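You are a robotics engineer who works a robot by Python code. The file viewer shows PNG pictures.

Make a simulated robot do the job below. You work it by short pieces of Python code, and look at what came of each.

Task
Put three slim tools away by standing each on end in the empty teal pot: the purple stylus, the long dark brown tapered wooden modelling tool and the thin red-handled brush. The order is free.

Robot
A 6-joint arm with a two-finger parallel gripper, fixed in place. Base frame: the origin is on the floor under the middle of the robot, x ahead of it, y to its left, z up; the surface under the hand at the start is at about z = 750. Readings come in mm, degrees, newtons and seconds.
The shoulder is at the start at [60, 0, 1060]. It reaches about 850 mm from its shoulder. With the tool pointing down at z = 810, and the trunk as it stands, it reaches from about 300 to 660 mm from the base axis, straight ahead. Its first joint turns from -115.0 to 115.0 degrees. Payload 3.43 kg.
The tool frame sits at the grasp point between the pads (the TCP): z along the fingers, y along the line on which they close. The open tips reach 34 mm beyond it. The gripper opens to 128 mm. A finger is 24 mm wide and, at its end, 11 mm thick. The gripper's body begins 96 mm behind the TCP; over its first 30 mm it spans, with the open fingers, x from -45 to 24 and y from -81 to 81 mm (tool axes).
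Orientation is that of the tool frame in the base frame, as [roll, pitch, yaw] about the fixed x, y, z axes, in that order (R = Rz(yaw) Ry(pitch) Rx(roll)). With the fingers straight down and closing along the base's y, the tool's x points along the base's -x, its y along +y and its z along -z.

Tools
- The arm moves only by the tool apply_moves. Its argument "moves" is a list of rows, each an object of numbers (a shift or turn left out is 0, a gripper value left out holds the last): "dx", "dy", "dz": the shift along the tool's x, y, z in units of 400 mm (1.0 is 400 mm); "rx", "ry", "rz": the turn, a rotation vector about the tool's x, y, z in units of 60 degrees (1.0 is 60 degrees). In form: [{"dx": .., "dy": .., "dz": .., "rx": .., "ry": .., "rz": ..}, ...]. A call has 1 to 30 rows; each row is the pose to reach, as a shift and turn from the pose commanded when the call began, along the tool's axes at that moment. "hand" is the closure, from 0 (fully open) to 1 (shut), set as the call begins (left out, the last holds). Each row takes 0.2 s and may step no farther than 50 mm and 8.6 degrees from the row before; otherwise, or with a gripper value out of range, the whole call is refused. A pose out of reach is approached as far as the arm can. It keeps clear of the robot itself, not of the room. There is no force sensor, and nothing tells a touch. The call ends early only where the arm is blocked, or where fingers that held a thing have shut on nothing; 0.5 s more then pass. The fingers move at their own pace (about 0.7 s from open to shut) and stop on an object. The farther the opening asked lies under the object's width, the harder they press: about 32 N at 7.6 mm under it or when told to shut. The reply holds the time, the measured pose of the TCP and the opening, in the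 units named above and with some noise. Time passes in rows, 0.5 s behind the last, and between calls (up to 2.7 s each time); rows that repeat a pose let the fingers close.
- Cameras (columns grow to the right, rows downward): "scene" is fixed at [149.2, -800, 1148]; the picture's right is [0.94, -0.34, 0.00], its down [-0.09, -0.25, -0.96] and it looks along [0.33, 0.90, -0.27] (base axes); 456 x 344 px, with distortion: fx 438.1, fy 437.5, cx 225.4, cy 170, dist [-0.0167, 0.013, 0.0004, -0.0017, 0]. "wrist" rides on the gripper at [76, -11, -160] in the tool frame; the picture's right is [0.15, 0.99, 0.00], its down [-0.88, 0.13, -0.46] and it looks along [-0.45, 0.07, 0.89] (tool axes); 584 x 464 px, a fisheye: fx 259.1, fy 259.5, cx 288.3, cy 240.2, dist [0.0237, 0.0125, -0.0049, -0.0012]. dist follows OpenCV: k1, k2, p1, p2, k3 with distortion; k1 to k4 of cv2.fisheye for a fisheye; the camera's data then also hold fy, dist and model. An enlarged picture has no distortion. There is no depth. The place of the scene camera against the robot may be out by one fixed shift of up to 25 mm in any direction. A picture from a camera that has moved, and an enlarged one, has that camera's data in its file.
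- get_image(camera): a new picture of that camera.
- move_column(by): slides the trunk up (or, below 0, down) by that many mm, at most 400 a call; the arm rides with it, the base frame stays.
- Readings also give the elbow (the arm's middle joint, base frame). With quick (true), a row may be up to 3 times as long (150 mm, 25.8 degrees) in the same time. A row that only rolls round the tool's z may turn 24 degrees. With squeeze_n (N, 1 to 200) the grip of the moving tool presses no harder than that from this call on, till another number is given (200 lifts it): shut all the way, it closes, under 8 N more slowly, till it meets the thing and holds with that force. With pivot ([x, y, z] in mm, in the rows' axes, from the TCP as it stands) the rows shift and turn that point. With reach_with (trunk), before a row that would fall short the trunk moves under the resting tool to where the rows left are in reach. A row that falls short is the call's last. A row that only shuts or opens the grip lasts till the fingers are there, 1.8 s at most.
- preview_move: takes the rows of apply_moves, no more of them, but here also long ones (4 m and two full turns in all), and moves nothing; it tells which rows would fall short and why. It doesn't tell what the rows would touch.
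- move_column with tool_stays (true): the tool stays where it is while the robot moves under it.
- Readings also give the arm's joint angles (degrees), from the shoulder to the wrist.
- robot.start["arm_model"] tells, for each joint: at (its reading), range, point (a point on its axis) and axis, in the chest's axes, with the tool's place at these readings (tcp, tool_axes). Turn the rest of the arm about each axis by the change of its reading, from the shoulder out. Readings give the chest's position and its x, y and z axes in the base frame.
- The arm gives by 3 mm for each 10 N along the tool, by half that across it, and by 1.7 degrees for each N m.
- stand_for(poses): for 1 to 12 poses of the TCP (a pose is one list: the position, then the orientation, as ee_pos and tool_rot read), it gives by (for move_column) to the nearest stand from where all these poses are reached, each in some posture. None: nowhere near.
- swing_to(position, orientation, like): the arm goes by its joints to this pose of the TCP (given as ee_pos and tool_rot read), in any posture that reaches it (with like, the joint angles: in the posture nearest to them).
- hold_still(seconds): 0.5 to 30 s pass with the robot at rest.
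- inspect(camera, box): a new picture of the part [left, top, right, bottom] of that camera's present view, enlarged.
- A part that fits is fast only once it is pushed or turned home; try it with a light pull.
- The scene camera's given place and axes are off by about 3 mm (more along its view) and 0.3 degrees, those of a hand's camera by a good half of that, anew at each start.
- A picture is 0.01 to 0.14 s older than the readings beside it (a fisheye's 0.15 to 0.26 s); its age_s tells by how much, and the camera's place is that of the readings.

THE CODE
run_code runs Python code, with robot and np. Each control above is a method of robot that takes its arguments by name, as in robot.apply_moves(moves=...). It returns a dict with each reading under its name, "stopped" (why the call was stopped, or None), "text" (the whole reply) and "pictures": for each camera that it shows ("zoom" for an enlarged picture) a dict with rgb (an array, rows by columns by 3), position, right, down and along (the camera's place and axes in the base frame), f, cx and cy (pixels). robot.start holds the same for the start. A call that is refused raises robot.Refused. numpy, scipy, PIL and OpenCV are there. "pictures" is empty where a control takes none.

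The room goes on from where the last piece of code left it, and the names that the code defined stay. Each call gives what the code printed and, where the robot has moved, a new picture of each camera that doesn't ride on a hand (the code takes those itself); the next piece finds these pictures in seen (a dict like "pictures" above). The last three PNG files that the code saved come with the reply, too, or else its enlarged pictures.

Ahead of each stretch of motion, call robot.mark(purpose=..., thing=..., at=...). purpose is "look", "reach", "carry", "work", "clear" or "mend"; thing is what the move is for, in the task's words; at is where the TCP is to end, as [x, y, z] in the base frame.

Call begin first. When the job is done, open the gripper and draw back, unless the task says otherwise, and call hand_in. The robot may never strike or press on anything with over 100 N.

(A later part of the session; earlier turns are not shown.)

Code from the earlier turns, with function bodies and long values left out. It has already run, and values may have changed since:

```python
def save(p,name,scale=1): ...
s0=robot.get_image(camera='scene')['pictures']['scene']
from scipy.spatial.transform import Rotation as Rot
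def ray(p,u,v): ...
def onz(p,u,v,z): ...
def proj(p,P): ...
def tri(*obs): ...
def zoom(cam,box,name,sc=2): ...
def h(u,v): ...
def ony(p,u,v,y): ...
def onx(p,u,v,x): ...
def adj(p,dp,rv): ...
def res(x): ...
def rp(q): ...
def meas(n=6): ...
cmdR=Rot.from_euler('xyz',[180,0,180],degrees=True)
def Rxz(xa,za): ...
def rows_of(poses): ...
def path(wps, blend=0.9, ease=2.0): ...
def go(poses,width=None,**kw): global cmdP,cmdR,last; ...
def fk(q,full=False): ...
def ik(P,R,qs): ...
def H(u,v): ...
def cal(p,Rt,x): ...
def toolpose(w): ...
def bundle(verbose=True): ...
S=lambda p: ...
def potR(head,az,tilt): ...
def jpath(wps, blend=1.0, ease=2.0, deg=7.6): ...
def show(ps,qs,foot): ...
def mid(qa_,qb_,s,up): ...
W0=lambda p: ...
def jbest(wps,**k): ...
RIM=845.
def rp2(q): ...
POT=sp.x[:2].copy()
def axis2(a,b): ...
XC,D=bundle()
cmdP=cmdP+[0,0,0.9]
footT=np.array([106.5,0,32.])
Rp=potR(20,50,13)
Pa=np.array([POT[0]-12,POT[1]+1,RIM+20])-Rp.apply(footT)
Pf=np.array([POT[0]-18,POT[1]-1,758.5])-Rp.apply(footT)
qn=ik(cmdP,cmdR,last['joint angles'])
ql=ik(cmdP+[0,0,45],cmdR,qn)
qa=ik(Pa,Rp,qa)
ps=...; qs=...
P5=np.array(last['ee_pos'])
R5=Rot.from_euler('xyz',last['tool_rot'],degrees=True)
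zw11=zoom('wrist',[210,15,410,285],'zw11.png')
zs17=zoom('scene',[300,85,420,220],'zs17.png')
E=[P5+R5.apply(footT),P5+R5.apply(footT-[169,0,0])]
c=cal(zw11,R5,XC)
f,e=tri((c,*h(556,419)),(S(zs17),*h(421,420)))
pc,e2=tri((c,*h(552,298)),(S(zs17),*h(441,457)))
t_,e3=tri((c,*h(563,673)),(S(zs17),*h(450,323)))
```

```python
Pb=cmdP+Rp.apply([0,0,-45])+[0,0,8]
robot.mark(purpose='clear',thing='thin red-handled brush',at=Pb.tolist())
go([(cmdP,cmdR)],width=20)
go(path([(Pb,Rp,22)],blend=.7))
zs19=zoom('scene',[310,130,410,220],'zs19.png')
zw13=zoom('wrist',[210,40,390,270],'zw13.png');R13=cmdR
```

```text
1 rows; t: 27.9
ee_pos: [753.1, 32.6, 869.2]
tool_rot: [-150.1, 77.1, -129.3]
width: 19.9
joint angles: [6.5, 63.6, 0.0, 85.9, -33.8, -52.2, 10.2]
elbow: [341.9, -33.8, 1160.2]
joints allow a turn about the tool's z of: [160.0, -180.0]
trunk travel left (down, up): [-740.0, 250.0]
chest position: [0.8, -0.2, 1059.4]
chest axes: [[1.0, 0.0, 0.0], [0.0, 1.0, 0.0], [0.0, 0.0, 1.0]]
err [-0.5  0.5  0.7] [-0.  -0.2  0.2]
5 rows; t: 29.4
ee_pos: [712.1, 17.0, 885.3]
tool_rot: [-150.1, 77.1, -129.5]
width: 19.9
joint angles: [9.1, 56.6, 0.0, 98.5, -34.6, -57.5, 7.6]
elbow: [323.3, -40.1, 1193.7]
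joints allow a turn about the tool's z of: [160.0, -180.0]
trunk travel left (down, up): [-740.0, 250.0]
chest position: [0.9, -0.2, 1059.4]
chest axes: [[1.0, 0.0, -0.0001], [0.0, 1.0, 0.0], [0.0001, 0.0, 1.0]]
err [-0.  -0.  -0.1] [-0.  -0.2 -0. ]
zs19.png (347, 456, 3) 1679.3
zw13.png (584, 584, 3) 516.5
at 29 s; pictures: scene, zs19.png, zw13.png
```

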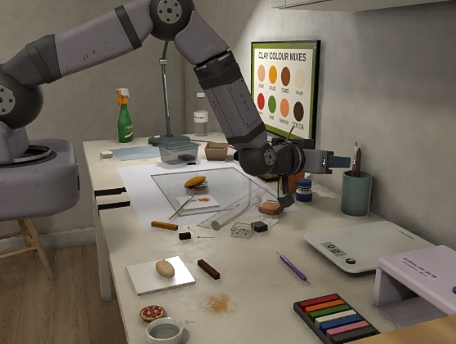

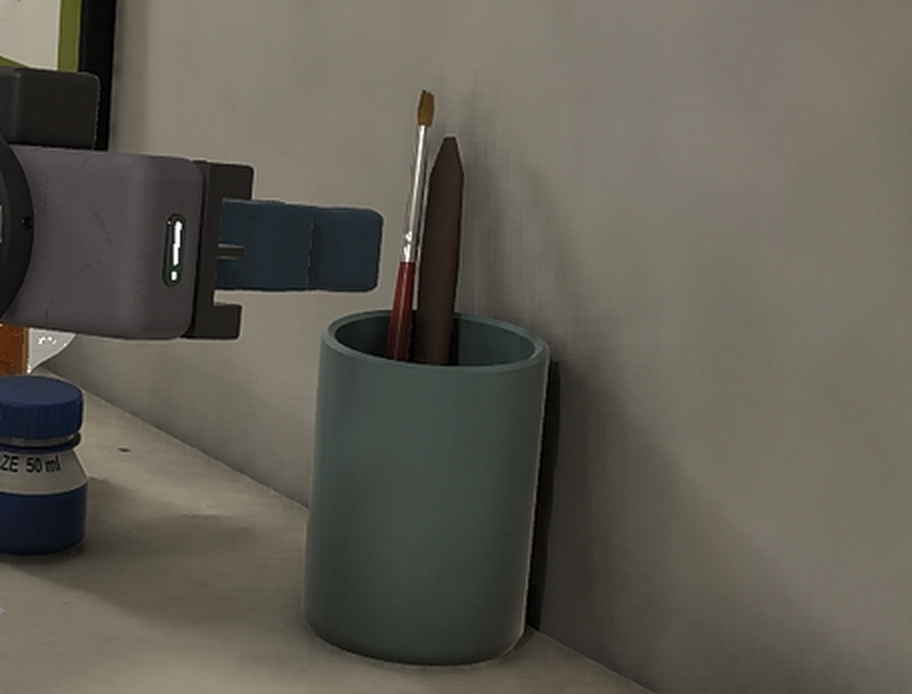

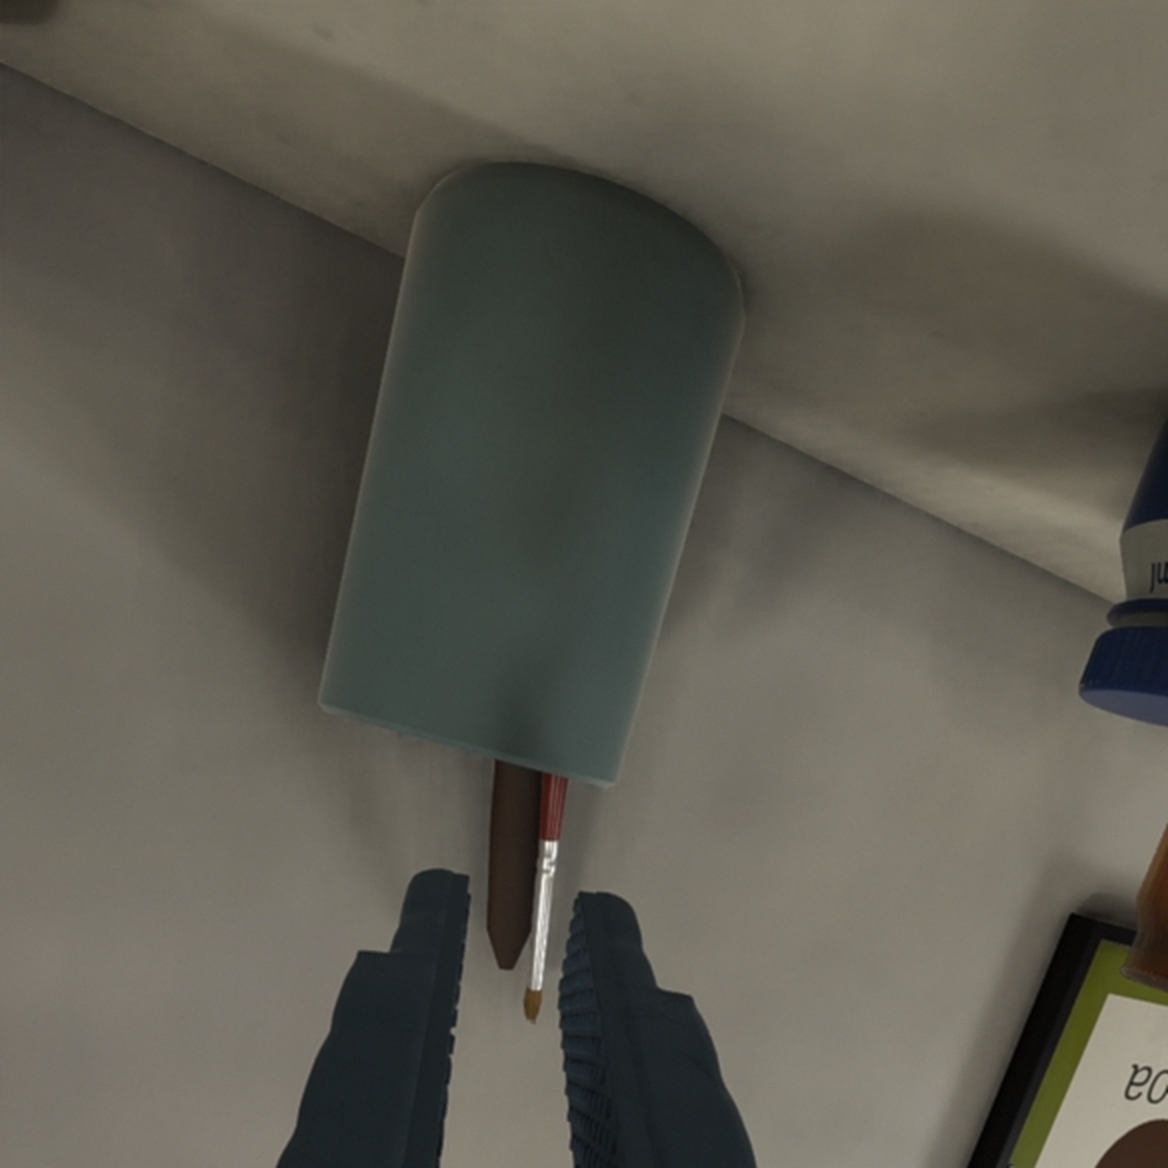

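```python
c=cal(zw13,R13,XC)
btop,e=tri((c,*h(532,1023)),(S(zs19),*h(427,91)));bup=axis2((c,(532,1023),(555,778)),(S(zs19),(427,91),(397,355)))
print('brush',btop,e,np.round(bup,3).tolist(),btop-169*bup,btop-bup*(btop[2]-845)/bup[2])
mtop,e=tri((c,*h(506,969)),(S(zs19),*h(450,137)));mup=axis2((c,(506,969),(519,770)),(S(zs19),(450,137),(431,355)))
print('mod',mtop,e,np.round(mup,3).tolist(),mtop-152.4*mup,mtop-mup*(mtop[2]-845)/mup[2])
sd=D['styb']-D['stya'];sd[2]=0;sd/=np.linalg.norm(sd);sE=D['styb']+sd*1.0;Gs=sE-sd*103;Rs=Rxz(sd,[0,0,-1]);print(Gs)
qn=ik(cmdP,cmdR,last['joint angles'])
qh=ik(np.array([Gs[0],Gs[1],850]),Rs,[30,40,0,90,0,45,58]);qp=ik(np.array([Gs[0],Gs[1],815]),Rs,qh)
ps,qs=jbest([(mid(qn,qh,.33,[-15,0,35]),42),(mid(qn,qh,.67,[-10,0,40]),42),(qh,42),(qp,25)])
show(ps,qs,[0,0,34])
print(robot.preview_move(moves=rows_of(ps+[([Gs[0],Gs[1],784],Rs)]))['text'])
```

```text
brush [809.3  70.7 912.8] [0.0, 0.0] [0.263, 0.299, 0.917] [764.9  20.1 757.8] [789.9  48.6 845. ]
mod [811.6  60.  899.6] [0.3, 0.3] [0.229, 0.294, 0.928] [776.8  15.2 758.2] [798.2  42.7 845. ]
[ 505.2 -217.7  753.8]
[713.7   8.3 884.1] foot [745.2  18.9 876.7] cam [543.4 -70.4 829.1] q [  9.4  55.8  98.7 -33.8 -55.4   8.6]
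[715.9  -8.9 881.8] foot [747.4   0.1 872.8] cam [538.7 -77.1 834.8] q [ 10.   54.6  98.8 -32.6 -51.4  10.6]
[716.6 -34.5 878.7] foot [748.  -28.  867.6] cam [531.2 -86.1 843.9] q [ 11.   52.9  98.9 -30.7 -45.5  13.6]
[714.1 -61.6 876. ] foot [745.1 -57.6 862.6] cam [522.5 -94.3 854.6] q [ 12.   50.9  99.  -28.8 -39.1  16.8]
[708.4 -87.7 873.9] foot [738.5 -86.2 858.3] cam [ 513.4 -100.8  866.3] q [ 13.1  49.   99.1 -26.8 -32.7  20.1]
[ 699.9 -112.2  872. ] foot [ 728.9 -112.9  854.3] cam [ 504.5 -105.8  878.3] q [ 14.1  47.2  99.1 -24.8 -26.4  23.2]
[ 689.5 -135.2  869.6] foot [ 717.  -138.   849.9] cam [ 496.7 -109.5  890.2] q [ 15.1  45.7  98.8 -22.9 -20.   26.5]
[ 678.3 -155.8  866.5] foot [ 704.1 -160.2  844.8] cam [ 490.8 -112.1  901. ] q [ 16.1  44.7  98.  -20.9 -13.8  29.6]
[ 665.9 -174.1  863.2] foot [ 689.8 -179.9  839.7] cam [ 486.3 -113.9  911.8] q [ 17.   43.8  97.1 -19.   -7.6  32.7]
[ 652.1 -190.   860.6] foot [ 673.9 -196.8  835.4] cam [ 482.8 -114.9  923.2] q [ 17.9  43.1  96.  -17.1  -1.4  35.9]
[ 636.6 -203.5  858.8] foot [ 656.2 -211.   832. ] cam [ 479.9 -115.3  935.6] q [ 18.9  42.4  94.9 -15.2   4.9  39. ]
[ 620.4 -214.1  857.6] foot [ 637.6 -221.9  829.4] cam [ 478.1 -115.3  948.2] q [ 19.8  41.7  93.8 -13.3  11.1  42.2]
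[ 603.8 -221.8  855.8] foot [ 618.6 -229.6  826.1] cam [ 477.3 -115.1  960. ] q [ 20.8  41.3  92.6 -11.4  17.2  45.2]
[ 587.1 -226.9  852.5] foot [ 599.3 -234.1  821.6] cam [ 478.  -115.   970.1] q [21.6 41.4 91.1 -9.5 23.3 48.3]
[ 570.  -229.4  848.8] foot [ 579.7 -235.7  816.8] cam [ 479.9 -115.3  979.6] q [22.5 41.8 89.4 -7.6 29.5 51.4]
[ 553.3 -229.4  846.4] foot [ 560.4 -234.7  813.5] cam [ 482.6 -115.9  989. ] q [23.4 42.2 87.7 -5.7 35.6 54.5]
[ 536.9 -227.4  845.4] foot [ 541.5 -231.1  811.9] cam [ 485.9 -117.2  998.7] q [24.3 42.7 85.9 -3.8 41.6 57.6]
[ 522.  -223.7  844.5] foot [ 524.4 -225.9  810.6] cam [ 489.5 -118.9 1006.3] q [25.1 43.3 84.4 -2.  47.1 60.5]
[ 511.5 -220.2  839.1] foot [ 512.4 -221.   805.1] cam [ 492.4 -120.6 1006.3] q [25.7 44.4 83.3 -0.7 50.4 62.6]
[ 506.7 -218.3  827.9] foot [ 506.9 -218.5  793.9] cam [ 493.9 -121.6  997.4] q [26.  45.8 82.9 -0.1 50.8 63.6]
[ 505.4 -217.8  818.9] foot [ 505.5 -217.8  784.9] cam [ 494.1 -121.7  988.8] q [26.  46.9 83.  -0.  50.1 63.8]
[ 505.2 -217.7  815. ] foot [ 505.2 -217.7  781. ] cam [ 494.  -121.7  985. ] q [26.1 47.3 83.   0.  49.7 63.8]
every row is in reach
at 29 s; pictures: scene
```

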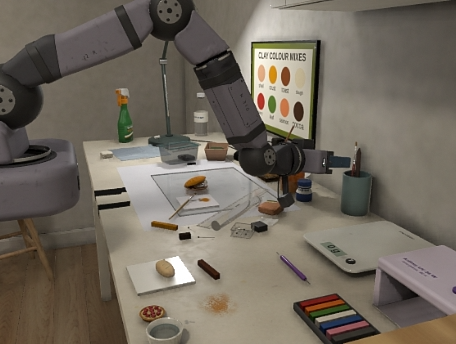

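```python
robot.mark(purpose='reach',thing='purple stylus',at=[float(Gs[0]),float(Gs[1]),784.5])
go(ps,width=27)
P6=np.array(last['ee_pos']);R6=Rot.from_euler('xyz',last['tool_rot'],degrees=True)
zw14=zoom('wrist',[205,65,395,270],'zw14.png')
zs20=zoom('scene',[255,230,335,295],'zs20.png')
c=cal(zw14,R6,XC);print(proj(c,[D['styb'],D['stya']])*2+.5)
```

```text
22 rows; t: 34.3
ee_pos: [505.4, -218.9, 815.4]
tool_rot: [179.9, -0.2, 90.2]
width: 26.3
joint angles: [26.2, 47.1, 0.0, 83.4, 0.2, 49.3, 63.5]
elbow: [279.5, -107.6, 1236.3]
joints allow a turn about the tool's z of: [100.0, -230.0]
trunk travel left (down, up): [-740.0, 250.0]
chest position: [0.7, -0.3, 1059.4]
chest axes: [[1.0, 0.0, 0.0001], [0.0, 1.0, 0.0001], [-0.0001, -0.0001, 1.0]]
err [ 0.2 -1.2  0.4] [ 0.2 -0.1  0.1]
zw14.png (584, 584, 3) 607.6
zs20.png (347, 456, 3) 2323.9
[[617.8 202.6]
 [494.7 967.5]]
at 34 s; pictures: scene, zw14.png, zs20.png
```

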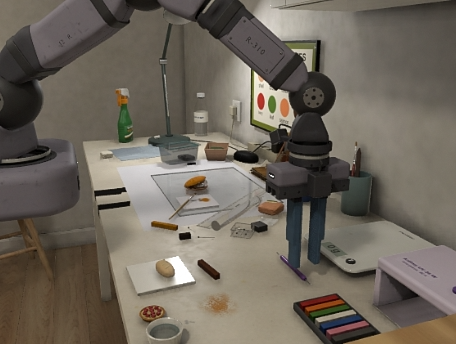

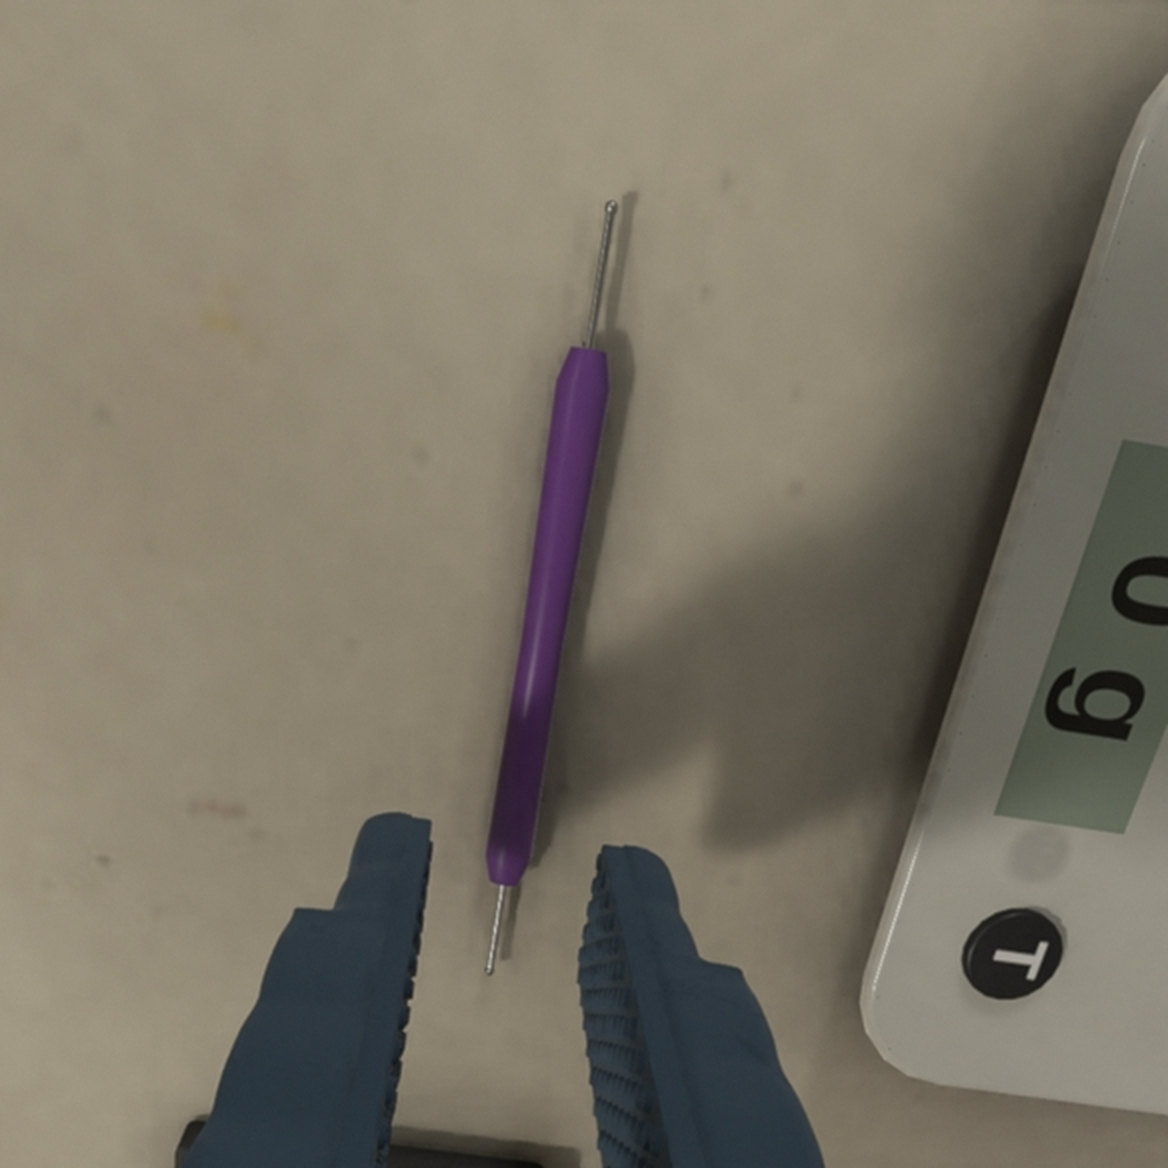

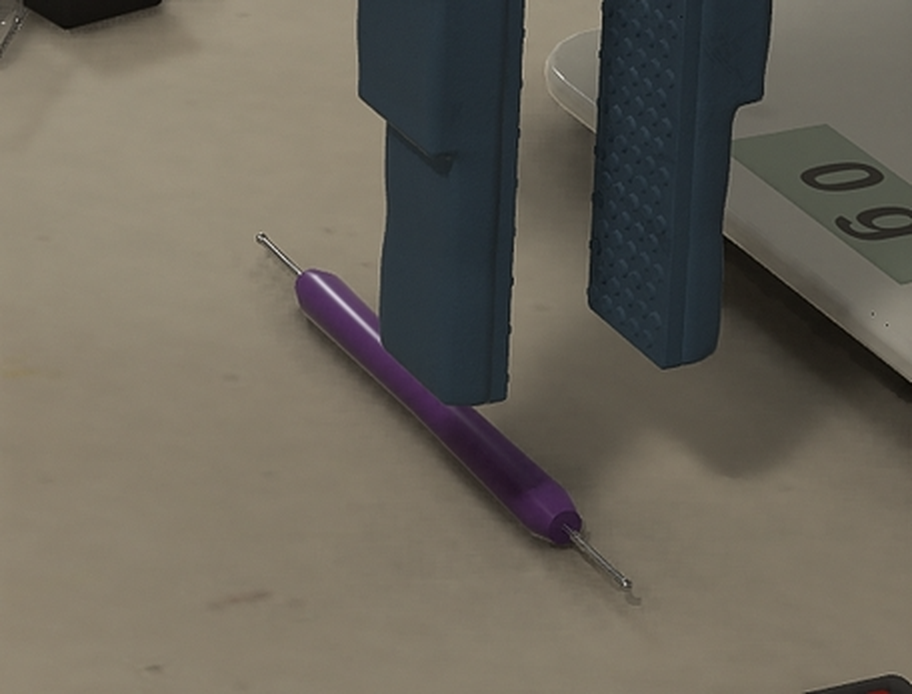

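```python
a=onz(c,*h(611,200),754);b=onz(c,*h(489,975),754);print(a,b,np.linalg.norm(a-b),onz(c,*h(503,885),754),onz(c,*h(508,858),754))
sd=(a-b)/np.linalg.norm(a-b);sE=a;Gs=a-sd*102;Rs=Rxz(sd,[0,0,-1])
go(path([([Gs[0],Gs[1],784.5],Rs,13)],blend=.6))
if last['ee_pos'][2]<786:
    go([(cmdP,cmdR)],width=0,squeeze_n=18)
P7=np.array(last['ee_pos']);R7=Rot.from_euler('xyz',last['tool_rot'],degrees=True)
zw15=zoom('wrist',[215,60,385,270],'zw15.png')
zs21=zoom('scene',[255,230,335,295],'zs21.png')
```

```text
[ 503.9 -115.5  754. ] [ 504.4 -245.5  754. ] 130.00977531429032 [ 504.3 -226.3  754. ] [ 504.4 -220.8  754. ]
5 rows; t: 35.5
ee_pos: [503.9, -216.9, 784.2]
tool_rot: [179.9, -0.2, 90.2]
width: 26.3
joint angles: [26.2, 50.6, 0.0, 83.5, 0.2, 45.8, 63.4]
elbow: [287.6, -110.2, 1221.7]
joints allow a turn about the tool's z of: [110.0, -230.0]
trunk travel left (down, up): [-740.0, 250.0]
chest position: [0.8, -0.2, 1059.4]
chest axes: [[1.0, 0.0, 0.0], [0.0, 1.0, 0.0], [0.0, 0.0, 1.0]]
err [-0.4  0.6 -0.3] [ 0.2 -0.1 -0. ]
1 rows; t: 36.7
ee_pos: [504.0, -216.9, 784.3]
tool_rot: [179.9, -0.2, 90.2]
width: 7.3
joint angles: [26.2, 50.6, 0.0, 83.5, 0.2, 45.7, 63.4]
elbow: [287.6, -110.2, 1221.7]
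joints allow a turn about the tool's z of: [110.0, -230.0]
trunk travel left (down, up): [-740.0, 250.0]
chest position: [0.8, -0.2, 1059.4]
chest axes: [[1.0, 0.0, 0.0], [0.0, 1.0, 0.0], [0.0, 0.0, 1.0]]
err [-0.3  0.6 -0.2] [ 0.2 -0.1 -0. ]
zw15.png (584, 584, 3) 594.1
zs21.png (347, 456, 3) 2323.9
at 37 s; pictures: scene, zw15.png, zs21.png
```

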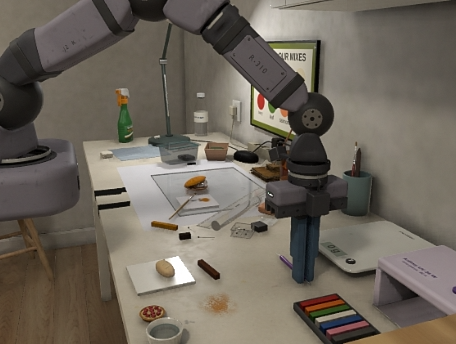

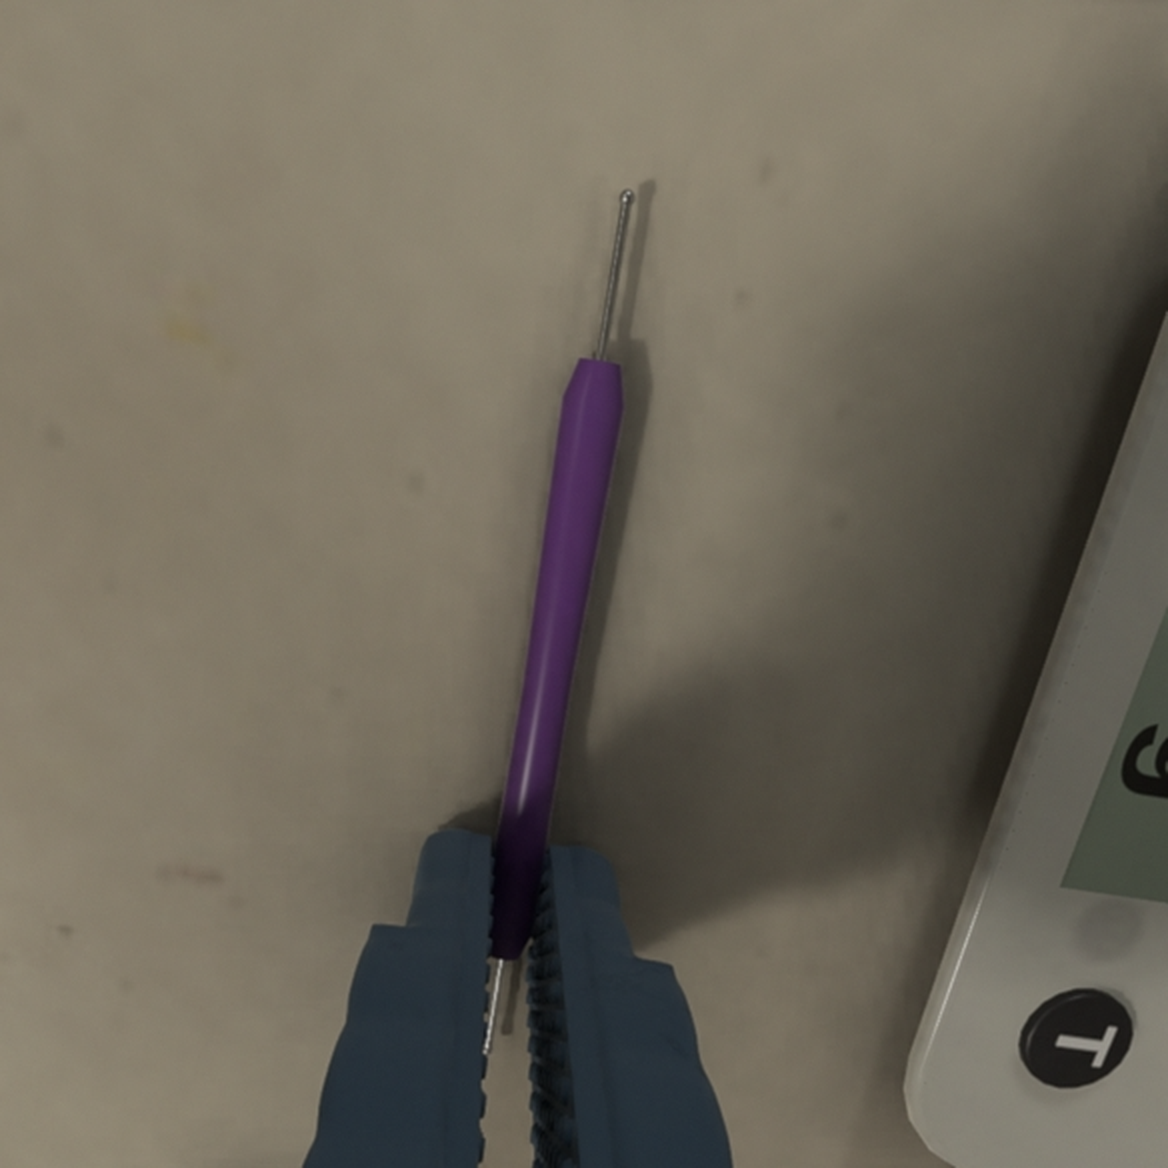

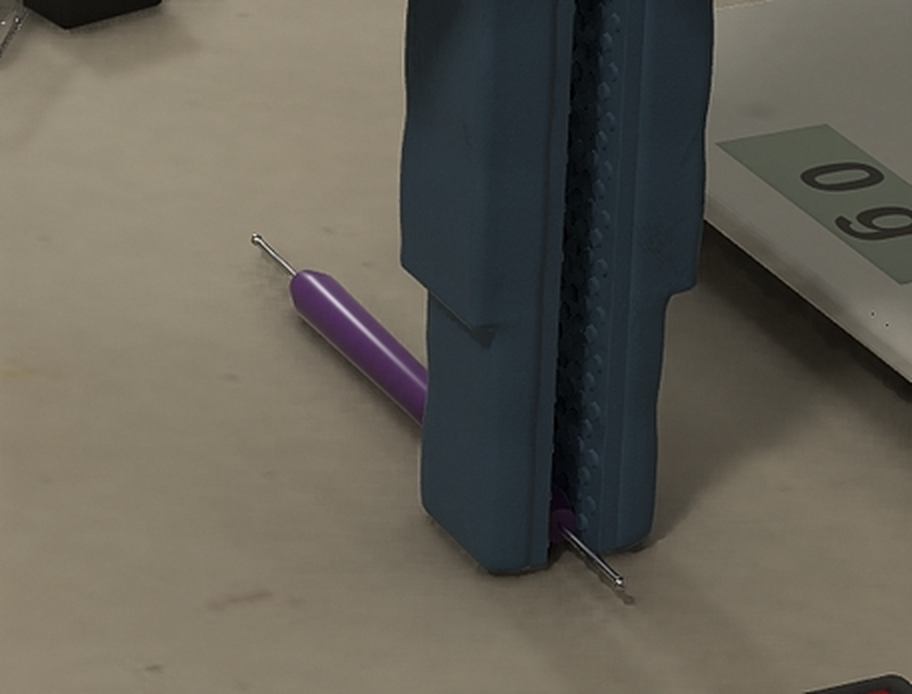

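```python
print('scale top',tri((cal(zw14,R6,XC),*h(1012,953)),(S(s0),1051/3-.33,782/3-.33)))
POT=np.array([784.,24.])
footT=np.array([101.4,0,30.3]);Rp=potR(36,60,9.5)
Pa=np.array([POT[0]+2,POT[1]-14,RIM+20])-Rp.apply(footT)
Pf=np.array([POT[0]+4,POT[1]-19,760])-Rp.apply(footT)
for k in([-12,-20,34],[12,20,34],[12,-20,34],[96,-11,-170],[24,-81,-96],[24,81,-96]):print(k,Pf+Rp.apply(k))
qn=ik(cmdP,cmdR,last['joint angles']);ql=ik(cmdP+[0,0,50],cmdR,qn);qa=ik(Pa,Rp,qa)
ps,qs=jbest([(ql,22),(mid(ql,qa,.2,[-15,10,50]),42),(mid(ql,qa,.5,[-15,15,72]),42),(mid(ql,qa,.8,[-8,5,50]),42),(qa,30)])
show(ps,qs,footT)
print(robot.preview_move(moves=rows_of(ps+[(Pf,Rp)]))['text'])
```

```text
scale top (array([ 597.7, -219.4,  770.2]), [0.4, 0.4])
[-12, -20, 34] [812.2   7.3 872.6]
[12, 20, 34] [786.4  36.  846.3]
[12, -20, 34] [810.2   3.9 848.9]
[96, -11, -170] [ 634.8 -119.4  796.3]
[24, -81, -96] [ 741.5 -122.2  860.8]
[24, 81, -96] [645.2   7.6 850. ]
[ 504.6 -217.7  792.2] foot [ 504.2 -116.3  761.8] cam [ 493.2 -121.7  962.1] q [26.1 49.9 83.1 -0.  47.  63.7]
[ 505.4 -218.3  805.3] foot [ 504.9 -117.   774.7] cam [ 493.4 -121.9  975. ] q [26.1 48.3 83.2 -0.1 48.3 63.7]
[ 508.4 -221.1  822.4] foot [ 507.  -120.3  790.1] cam [ 492.9 -122.1  990.3] q [25.9 46.3 83.4 -0.8 49.1 63.5]
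[ 516.5 -228.2  837.2] foot [ 512.8 -129.   800.5] cam [ 491.7 -122.7  999.9] q [25.6 44.3 84.  -2.5 47.5 62.9]
[ 530.8 -238.8  850.2] foot [ 523.6 -142.8  806.4] cam [ 490.3 -124.2 1003.4] q [25.1 42.6 85.  -5.4 43.5 62. ]
[ 548.1 -248.9  863.7] foot [ 537.4 -157.1  812. ] cam [ 489.5 -126.4 1004.4] q [24.5 41.1 86.1 -8.7 38.5 61. ]
[ 567.5 -256.9  878.2] foot [ 553.8 -170.5  818.7] cam [ 490.1 -129.2 1004.4] q [ 23.9  39.8  87.  -12.1  33.2  60. ]
[ 589.  -262.4  891.8] foot [ 572.7 -182.   824.9] cam [ 493.1 -132.8 1002.5] q [ 23.3  39.2  87.4 -15.6  27.8  58.9]
[ 611.8 -265.2  903.9] foot [ 593.5 -191.2  830.4] cam [ 498.5 -137.   998.6] q [ 22.7  39.3  87.2 -19.   22.6  57.8]
[ 635.6 -264.6  916.3] foot [ 616.  -197.7  836.7] cam [ 505.5 -141.2  994.4] q [ 22.1  39.7  86.8 -22.5  17.2  56.8]
[ 658.4 -260.4  929.2] foot [ 638.3 -200.6  844.2] cam [ 513.2 -144.8  990.9] q [ 21.5  40.1  86.4 -25.9  12.   55.7]
[ 680.7 -252.4  942.9] foot [ 660.8 -200.   853.1] cam [ 521.7 -147.8  988. ] q [ 20.9  40.5  85.9 -29.4   6.6  54.7]
[ 701.3 -241.2  956. ] foot [ 682.4 -196.2  862.1] cam [ 530.8 -150.1  985.2] q [ 20.3  41.1  85.3 -32.8   1.4  53.6]
[ 721.2 -226.9  967.5] foot [ 704.  -189.1  870.2] cam [ 541.1 -152.2  981.3] q [ 19.8  42.   84.5 -36.3  -4.   52.5]
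[ 739.2 -210.3  976.4] foot [ 724.3 -179.3  876.3] cam [ 552.1 -153.7  976.1] q [ 19.3  43.3  83.3 -39.8  -9.4  51.5]
[ 755.3 -190.5  983.7] foot [ 743.2 -166.   881.5] cam [ 563.7 -154.2  970.3] q [ 18.8  44.8  82.1 -43.3 -14.9  50.4]
[ 768.5 -168.   989.9] foot [ 759.8 -149.4  886.1] cam [ 575.1 -153.4  964.5] q [ 18.4  46.3  80.8 -46.9 -20.4  49.3]
[ 778.2 -143.7  994.7] foot [ 773.3 -130.1  889.9] cam [ 586.1 -151.2  958.9] q [ 17.9  47.9  79.5 -50.4 -25.8  48.2]
[ 784.7 -117.   997.2] foot [ 784.  -107.7  891.8] cam [ 596.8 -147.5  952.3] q [ 17.4  49.6  78.1 -54.  -31.3  47.1]
[787.8 -89.6 995.7] foot [791.1 -83.5 890.1] cam [ 606.9 -142.3  943.5] q [ 17.   51.6  76.6 -57.5 -36.7  46. ]
[787.3 -61.3 990.3] foot [794.6 -57.3 884.8] cam [ 616.1 -135.7  932.3] q [ 16.5  54.   74.8 -61.  -42.2  44.9]
[783.5 -34.6 983.2] foot [794.2 -31.6 877.9] cam [ 623.6 -128.3  920.7] q [ 16.   56.3  73.2 -64.4 -47.3  43.9]
[777.3 -11.9 976.1] foot [790.9  -9.2 871.2] cam [ 629.  -121.1  910.3] q [ 15.6  58.3  71.7 -67.2 -51.6  43. ]
[772.4   1.5 971.5] foot [787.6   4.4 866.8] cam [ 631.8 -116.4  904. ] q [ 15.3  59.6  70.8 -68.9 -54.3  42.5]
[770.1   6.9 969.6] foot [786.  10. 865.] cam [ 632.8 -114.4  901.3] q [ 15.3  60.1  70.4 -69.6 -55.3  42.3]
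every row is in reach
at 37 s; pictures: scene
```

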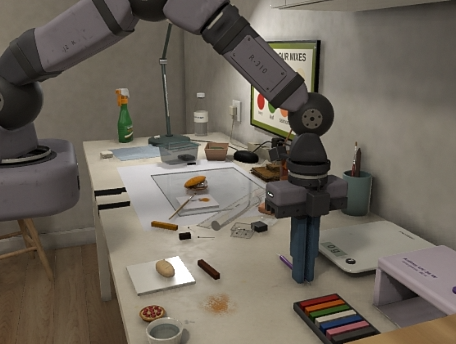

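```python
def via(qa_,qb_,s,P):
    q=qa_+(qb_-qa_)*s;return mid(qa_,qb_,s,np.array(P)-fk(q)[0])
ps,qs=jbest([(ql,22),(via(ql,qa,.2,[555,-215,880]),42),(via(ql,qa,.5,[650,-160,940]),42),(via(ql,qa,.8,[735,-65,976]),42),(qa,30)])
show(ps,qs,footT)
print('max x',max((P+R.apply(k))[0] for P,R in ps for k in([-12,-15,34],[-12,15,34],[12,-15,34],[-29,0,30])))
print(robot.preview_move(moves=rows_of(ps+[(Pf,Rp)]))['text'])
```

```text
[ 504.6 -217.7  792.8] foot [ 504.2 -116.3  762.5] cam [ 493.2 -121.7  962.8] q [26.1 49.8 83.1 -0.  47.  63.7]
[ 505.4 -218.   807. ] foot [ 504.7 -116.7  776.3] cam [ 493.2 -121.5  976.6] q [26.  48.1 83.3 -0.2 48.4 63.6]
[ 507.7 -218.8  824. ] foot [ 505.5 -118.1  791.6] cam [ 491.7 -119.7  991.8] q [25.7 45.8 83.9 -0.9 49.  63.4]
[ 513.9 -220.6  838.3] foot [ 508.1 -121.6  801.4] cam [ 487.8 -115.1 1000.9] q [24.9 43.3 85.6 -2.9 47.  62.8]
[ 524.4 -222.   850.1] foot [ 513.2 -126.3  806.3] cam [ 482.  -108.8 1003.8] q [23.6 40.8 88.2 -5.9 42.7 61.9]
[ 537.5 -221.4  862. ] foot [ 520.6 -130.4  810.8] cam [ 475.8 -102.4 1004.4] q [22.2 38.4 91.1 -9.4 37.4 60.8]
[ 551.9 -219.2  873.7] foot [ 529.9 -133.6  815.4] cam [ 470.7  -97.7 1003.7] q [ 20.9  36.3  93.8 -12.9  32.   59.7]
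[ 568.  -216.4  884.4] foot [ 542.  -137.   819.4] cam [ 467.7  -95.7 1001.1] q [ 19.8  34.9  95.8 -16.4  26.6  58.6]
[ 585.9 -212.2  894.7] foot [ 556.7 -139.8  823.2] cam [466.8 -95.7 997.1] q [ 18.9  34.   97.3 -20.1  20.9  57.5]
[ 603.5 -205.1  905. ] foot [ 572.  -139.8  827.8] cam [467.2 -96.  993.2] q [ 18.   33.3  98.7 -23.7  15.3  56.4]
[ 620.3 -194.4  915.9] foot [ 587.5 -136.5  833.6] cam [468.4 -96.  990. ] q [ 17.2  32.7 100.  -27.3   9.8  55.3]
[ 636.4 -180.6  927. ] foot [ 603.1 -130.1  840.2] cam [470.7 -95.8 987. ] q [ 16.5  32.2 101.1 -30.9   4.2  54.2]
[ 653.6 -165.4  937.7] foot [ 621.  -122.3  846.7] cam [476.3 -96.7 983.3] q [ 15.9  32.3 101.4 -34.6  -1.5  53. ]
[ 672.4 -151.1  946.8] foot [ 641.8 -115.   852.1] cam [486.2 -99.9 977.9] q [ 15.6  33.4 100.7 -38.3  -7.1  51.9]
[ 691.3 -136.4  954.6] foot [ 663.8 -106.9  856.7] cam [ 499.1 -104.2  971.4] q [ 15.5  35.1  99.2 -42.  -12.8  50.8]
[ 708.  -119.7  961.6] foot [684.3 -96.2 861.1] cam [ 512.8 -107.8  964.7] q [ 15.4  37.   97.4 -45.7 -18.6  49.6]
[ 721.8 -100.4  967.9] foot [702.6 -82.4 865.4] cam [ 526.7 -110.3  958. ] q [ 15.4  39.1  95.5 -49.5 -24.4  48.5]
[733.2 -80.3 973. ] foot [719.  -66.8 869. ] cam [ 541.5 -111.8  951.1] q [ 15.3  41.4  93.2 -53.2 -30.1  47.3]
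[744.9 -60.6 976.6] foot [736.4 -50.9 871.5] cam [ 559.6 -113.3  943. ] q [ 15.3  44.4  89.8 -56.8 -35.7  46.2]
[756.9 -41.6 978. ] foot [755.1 -34.9 872.4] cam [ 581.3 -114.9  932.9] q [ 15.3  48.4  84.9 -60.4 -41.2  45.1]
[765.7 -23.6 976.9] foot [770.5 -19.  871.3] cam [ 602.2 -115.7  921.9] q [ 15.3  52.7  79.7 -63.8 -46.4  44.1]
[769.7  -7.8 973.9] foot [780.4  -4.2 868.7] cam [ 618.9 -115.5  911.5] q [ 15.3  56.5  74.9 -66.8 -51.   43.1]
[770.3   2.3 971.1] foot [784.6   5.5 866.3] cam [ 628.7 -114.8  904.5] q [ 15.3  58.9  71.8 -68.7 -54.   42.6]
[770.1   6.9 969.6] foot [786.  10. 865.] cam [ 632.8 -114.4  901.3] q [ 15.3  60.1  70.4 -69.6 -55.3  42.3]
max x 807.8429759108951
every row is in reach
at 37 s; pictures: scene
```

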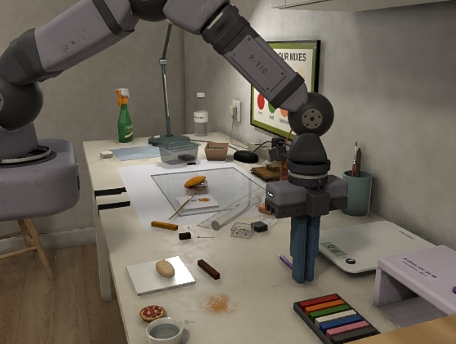

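```python
robot.mark(purpose='carry',thing='purple stylus',at=Pf.tolist())
go(ps)
P9=np.array(last['ee_pos']);R9=Rot.from_euler('xyz',last['tool_rot'],degrees=True)
zw16=zoom('wrist',[210,15,410,285],'zw16.png')
zs22=zoom('scene',[300,85,420,220],'zs22.png')
E=[P9+R9.apply(footT),[*POT,RIM]]
print(proj(S(zs22),E)*2+.5,proj(cal(zw16,R9,XC),E)*2+.5)
```

```text
24 rows; t: 41.9
ee_pos: [769.4, 7.2, 970.0]
tool_rot: [-156.4, 80.4, -120.4]
width: 7.3
joint angles: [15.1, 59.8, 0.0, 71.0, -69.1, -55.2, 41.9]
elbow: [326.1, -74.7, 1180.5]
joints allow a turn about the tool's z of: [130.0, -210.0]
trunk travel left (down, up): [-740.0, 250.0]
chest position: [0.8, -0.2, 1059.4]
chest axes: [[1.0, 0.0, 0.0], [0.0, 1.0, 0.0], [0.0, 0.0, 1.0]]
err [-0.7  0.3  0.4] [-0.1  0.1 -0.3]
zw16.png (584, 584, 3) 404.5
zs22.png (347, 456, 3) 1118.5
[[465.1 423.4]
 [440.7 458.5]] [[552.  453.5]
 [633.2 361.9]]
at 42 s; pictures: scene, zw16.png, zs22.png
```

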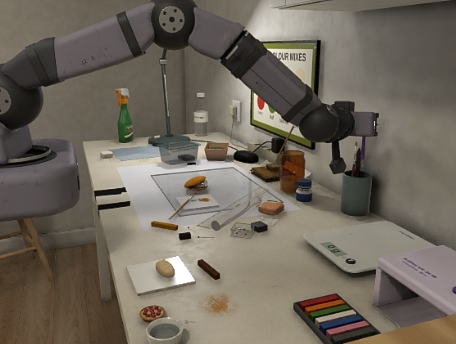

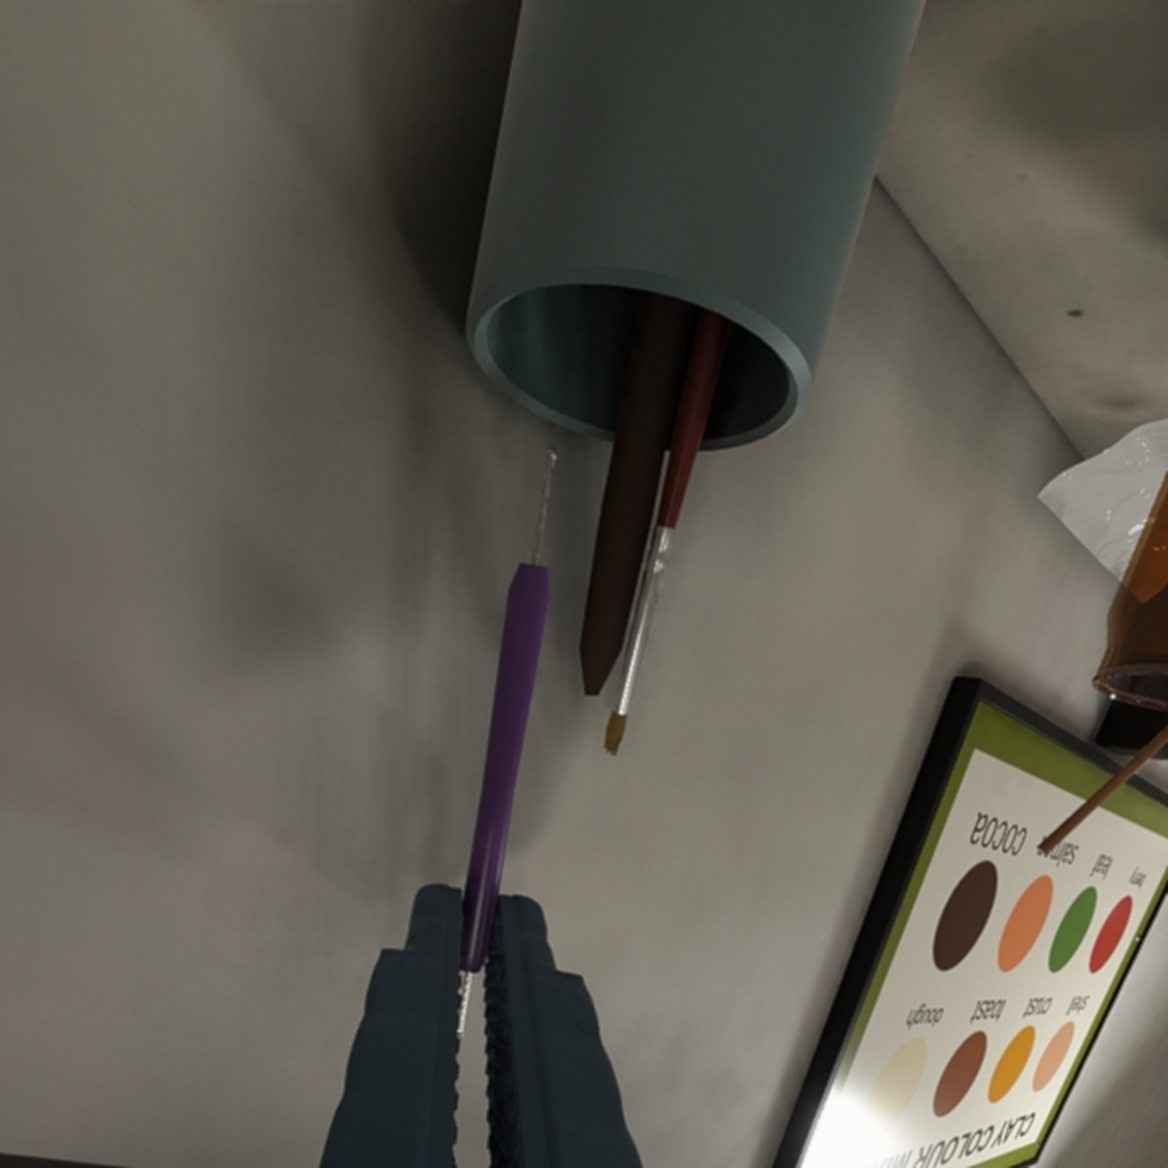

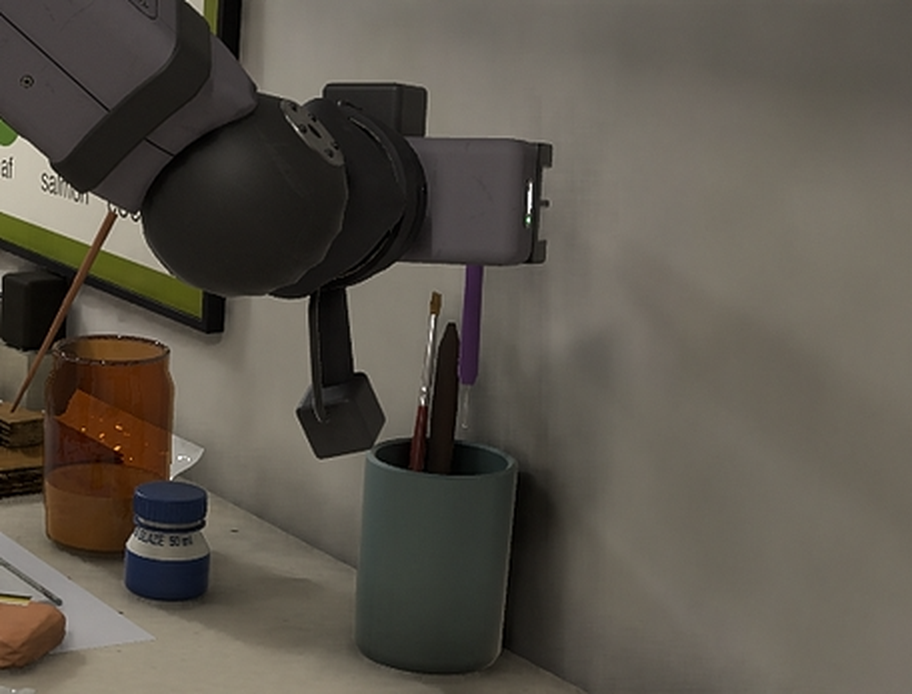

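```python
low=ony(S(zs22),*h(320,458),-120);print('camera housing low point',low);assert low[2]-106>782
Pf=Pf+[-0.8,1.0,0]
go(path([(Pf+[0,0,15],Rp,24),(Pf,Rp,10)],blend=.7))
zw17=zoom('wrist',[210,30,400,280],'zw17.png')
zs23=zoom('scene',[290,125,420,245],'zs23.png')
```

```text
camera housing low point [ 619.4 -120.   901.4]
8 rows; t: 43.8
ee_pos: [771.3, 2.1, 864.2]
tool_rot: [-156.7, 80.5, -120.8]
width: 7.3
joint angles: [15.6, 75.7, 0.0, 61.1, -65.8, -57.8, 35.4]
elbow: [345.7, -80.4, 1100.2]
joints allow a turn about the tool's z of: [130.0, -200.0]
trunk travel left (down, up): [-740.0, 250.0]
chest position: [0.8, -0.2, 1059.4]
chest axes: [[1.0, 0.0, 0.0], [0.0, 1.0, 0.0], [0.0, 0.0, 1.0]]
err [-0.  -0.8 -0.4] [ 0.   0.1 -0.4]
zw17.png (584, 584, 3) 460.8
zs23.png (347, 456, 3) 1259.1
at 44 s; pictures: scene, zw17.png, zs23.png
```

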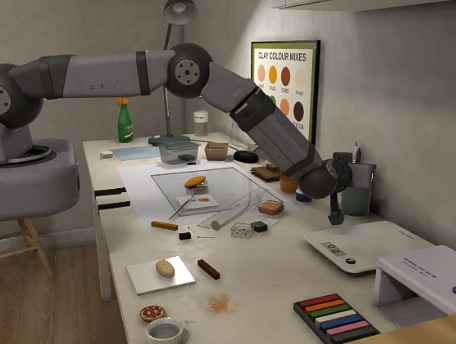

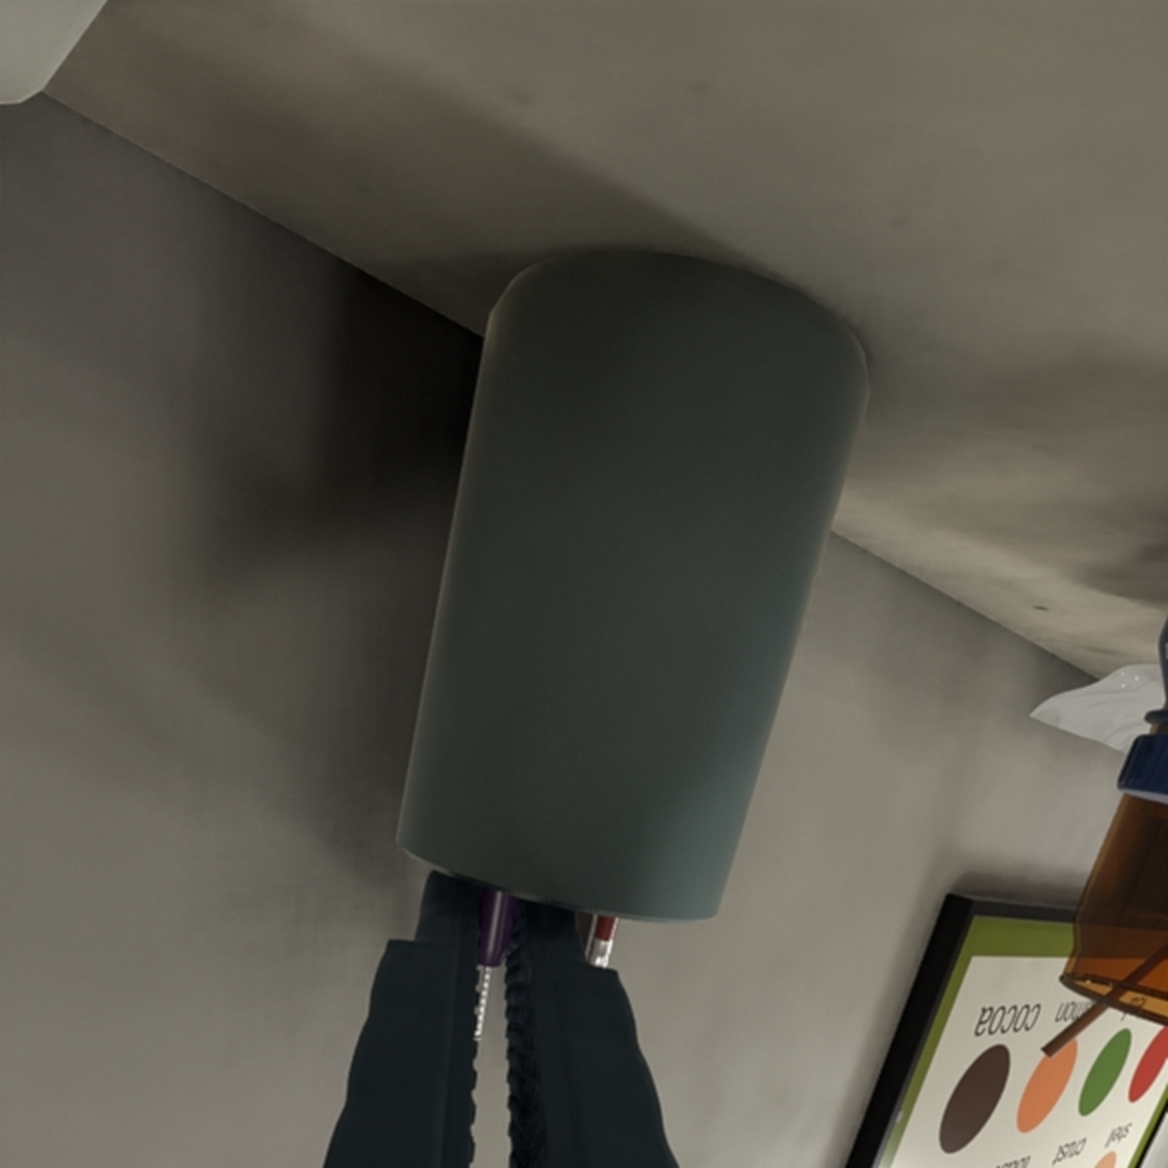

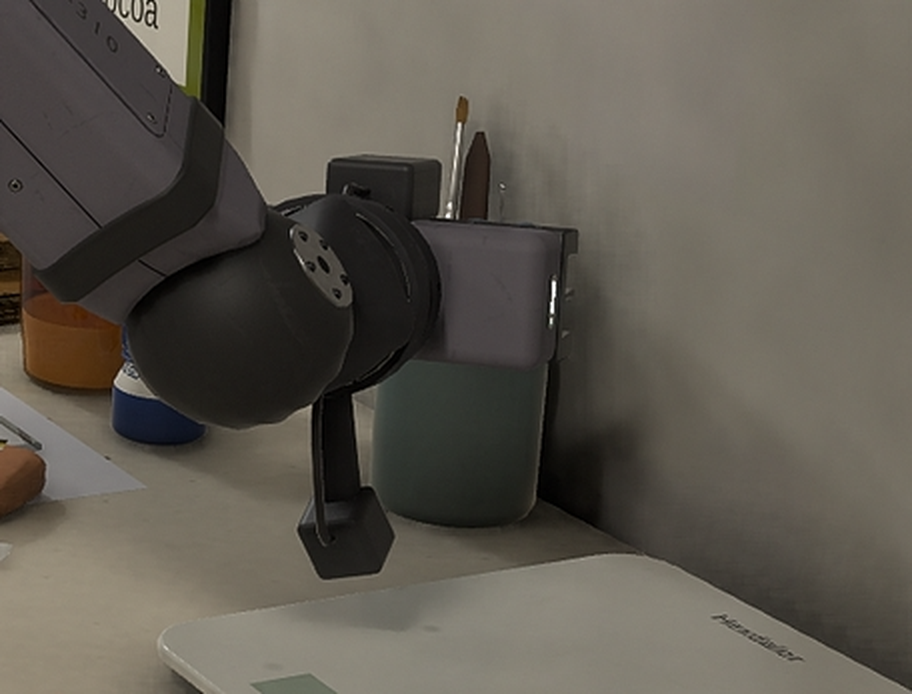

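```python
Pb=cmdP+Rp.apply([0,0,-55])+[0,0,10]
Pe=cmdP+Rp.apply([0,0,-110])+[-35,0,85]
robot.mark(purpose='clear',thing='purple stylus',at=Pe.tolist())
go([(cmdP,cmdR)],width=17)
go(path([(Pb,Rp,22)],blend=.7))
zs24=zoom('scene',[310,130,410,220],'zs24.png')
zw18=zoom('wrist',[210,40,390,270],'zw18.png')
print(robot.preview_move(moves=rows_of([(Pe,Rp)]))['text'])
```

```text
1 rows; t: 44.4
ee_pos: [771.4, 2.2, 864.3]
tool_rot: [-156.7, 80.6, -120.6]
width: 16.6
joint angles: [15.6, 75.7, 0.0, 61.1, -65.8, -57.8, 35.4]
elbow: [345.7, -80.4, 1100.2]
joints allow a turn about the tool's z of: [130.0, -200.0]
trunk travel left (down, up): [-740.0, 250.0]
chest position: [0.8, -0.2, 1059.4]
chest axes: [[1.0, 0.0, 0.0], [0.0, 1.0, 0.0], [0.0, 0.0, 1.0]]
err [ 0.1 -0.7 -0.3] [ 0.1  0.  -0.2]
5 rows; t: 45.9
ee_pos: [728.0, -29.3, 883.5]
tool_rot: [-156.6, 80.5, -120.4]
width: 16.6
joint angles: [20.6, 67.5, 0.0, 75.3, -67.5, -63.3, 30.6]
elbow: [328.6, -102.7, 1139.2]
joints allow a turn about the tool's z of: [140.0, -200.0]
trunk travel left (down, up): [-740.0, 250.0]
chest position: [0.8, -0.2, 1059.4]
chest axes: [[1.0, 0.0, 0.0], [0.0, 1.0, 0.0], [0.0, 0.0, 1.0]]
err [ 0.6 -0.2  0.6] [ 0.   0.  -0.1]
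zs24.png (347, 456, 3) 1679.3
zw18.png (584, 584, 3) 516.5
every row is in reach
at 46 s; pictures: scene, zs24.png, zw18.png
```

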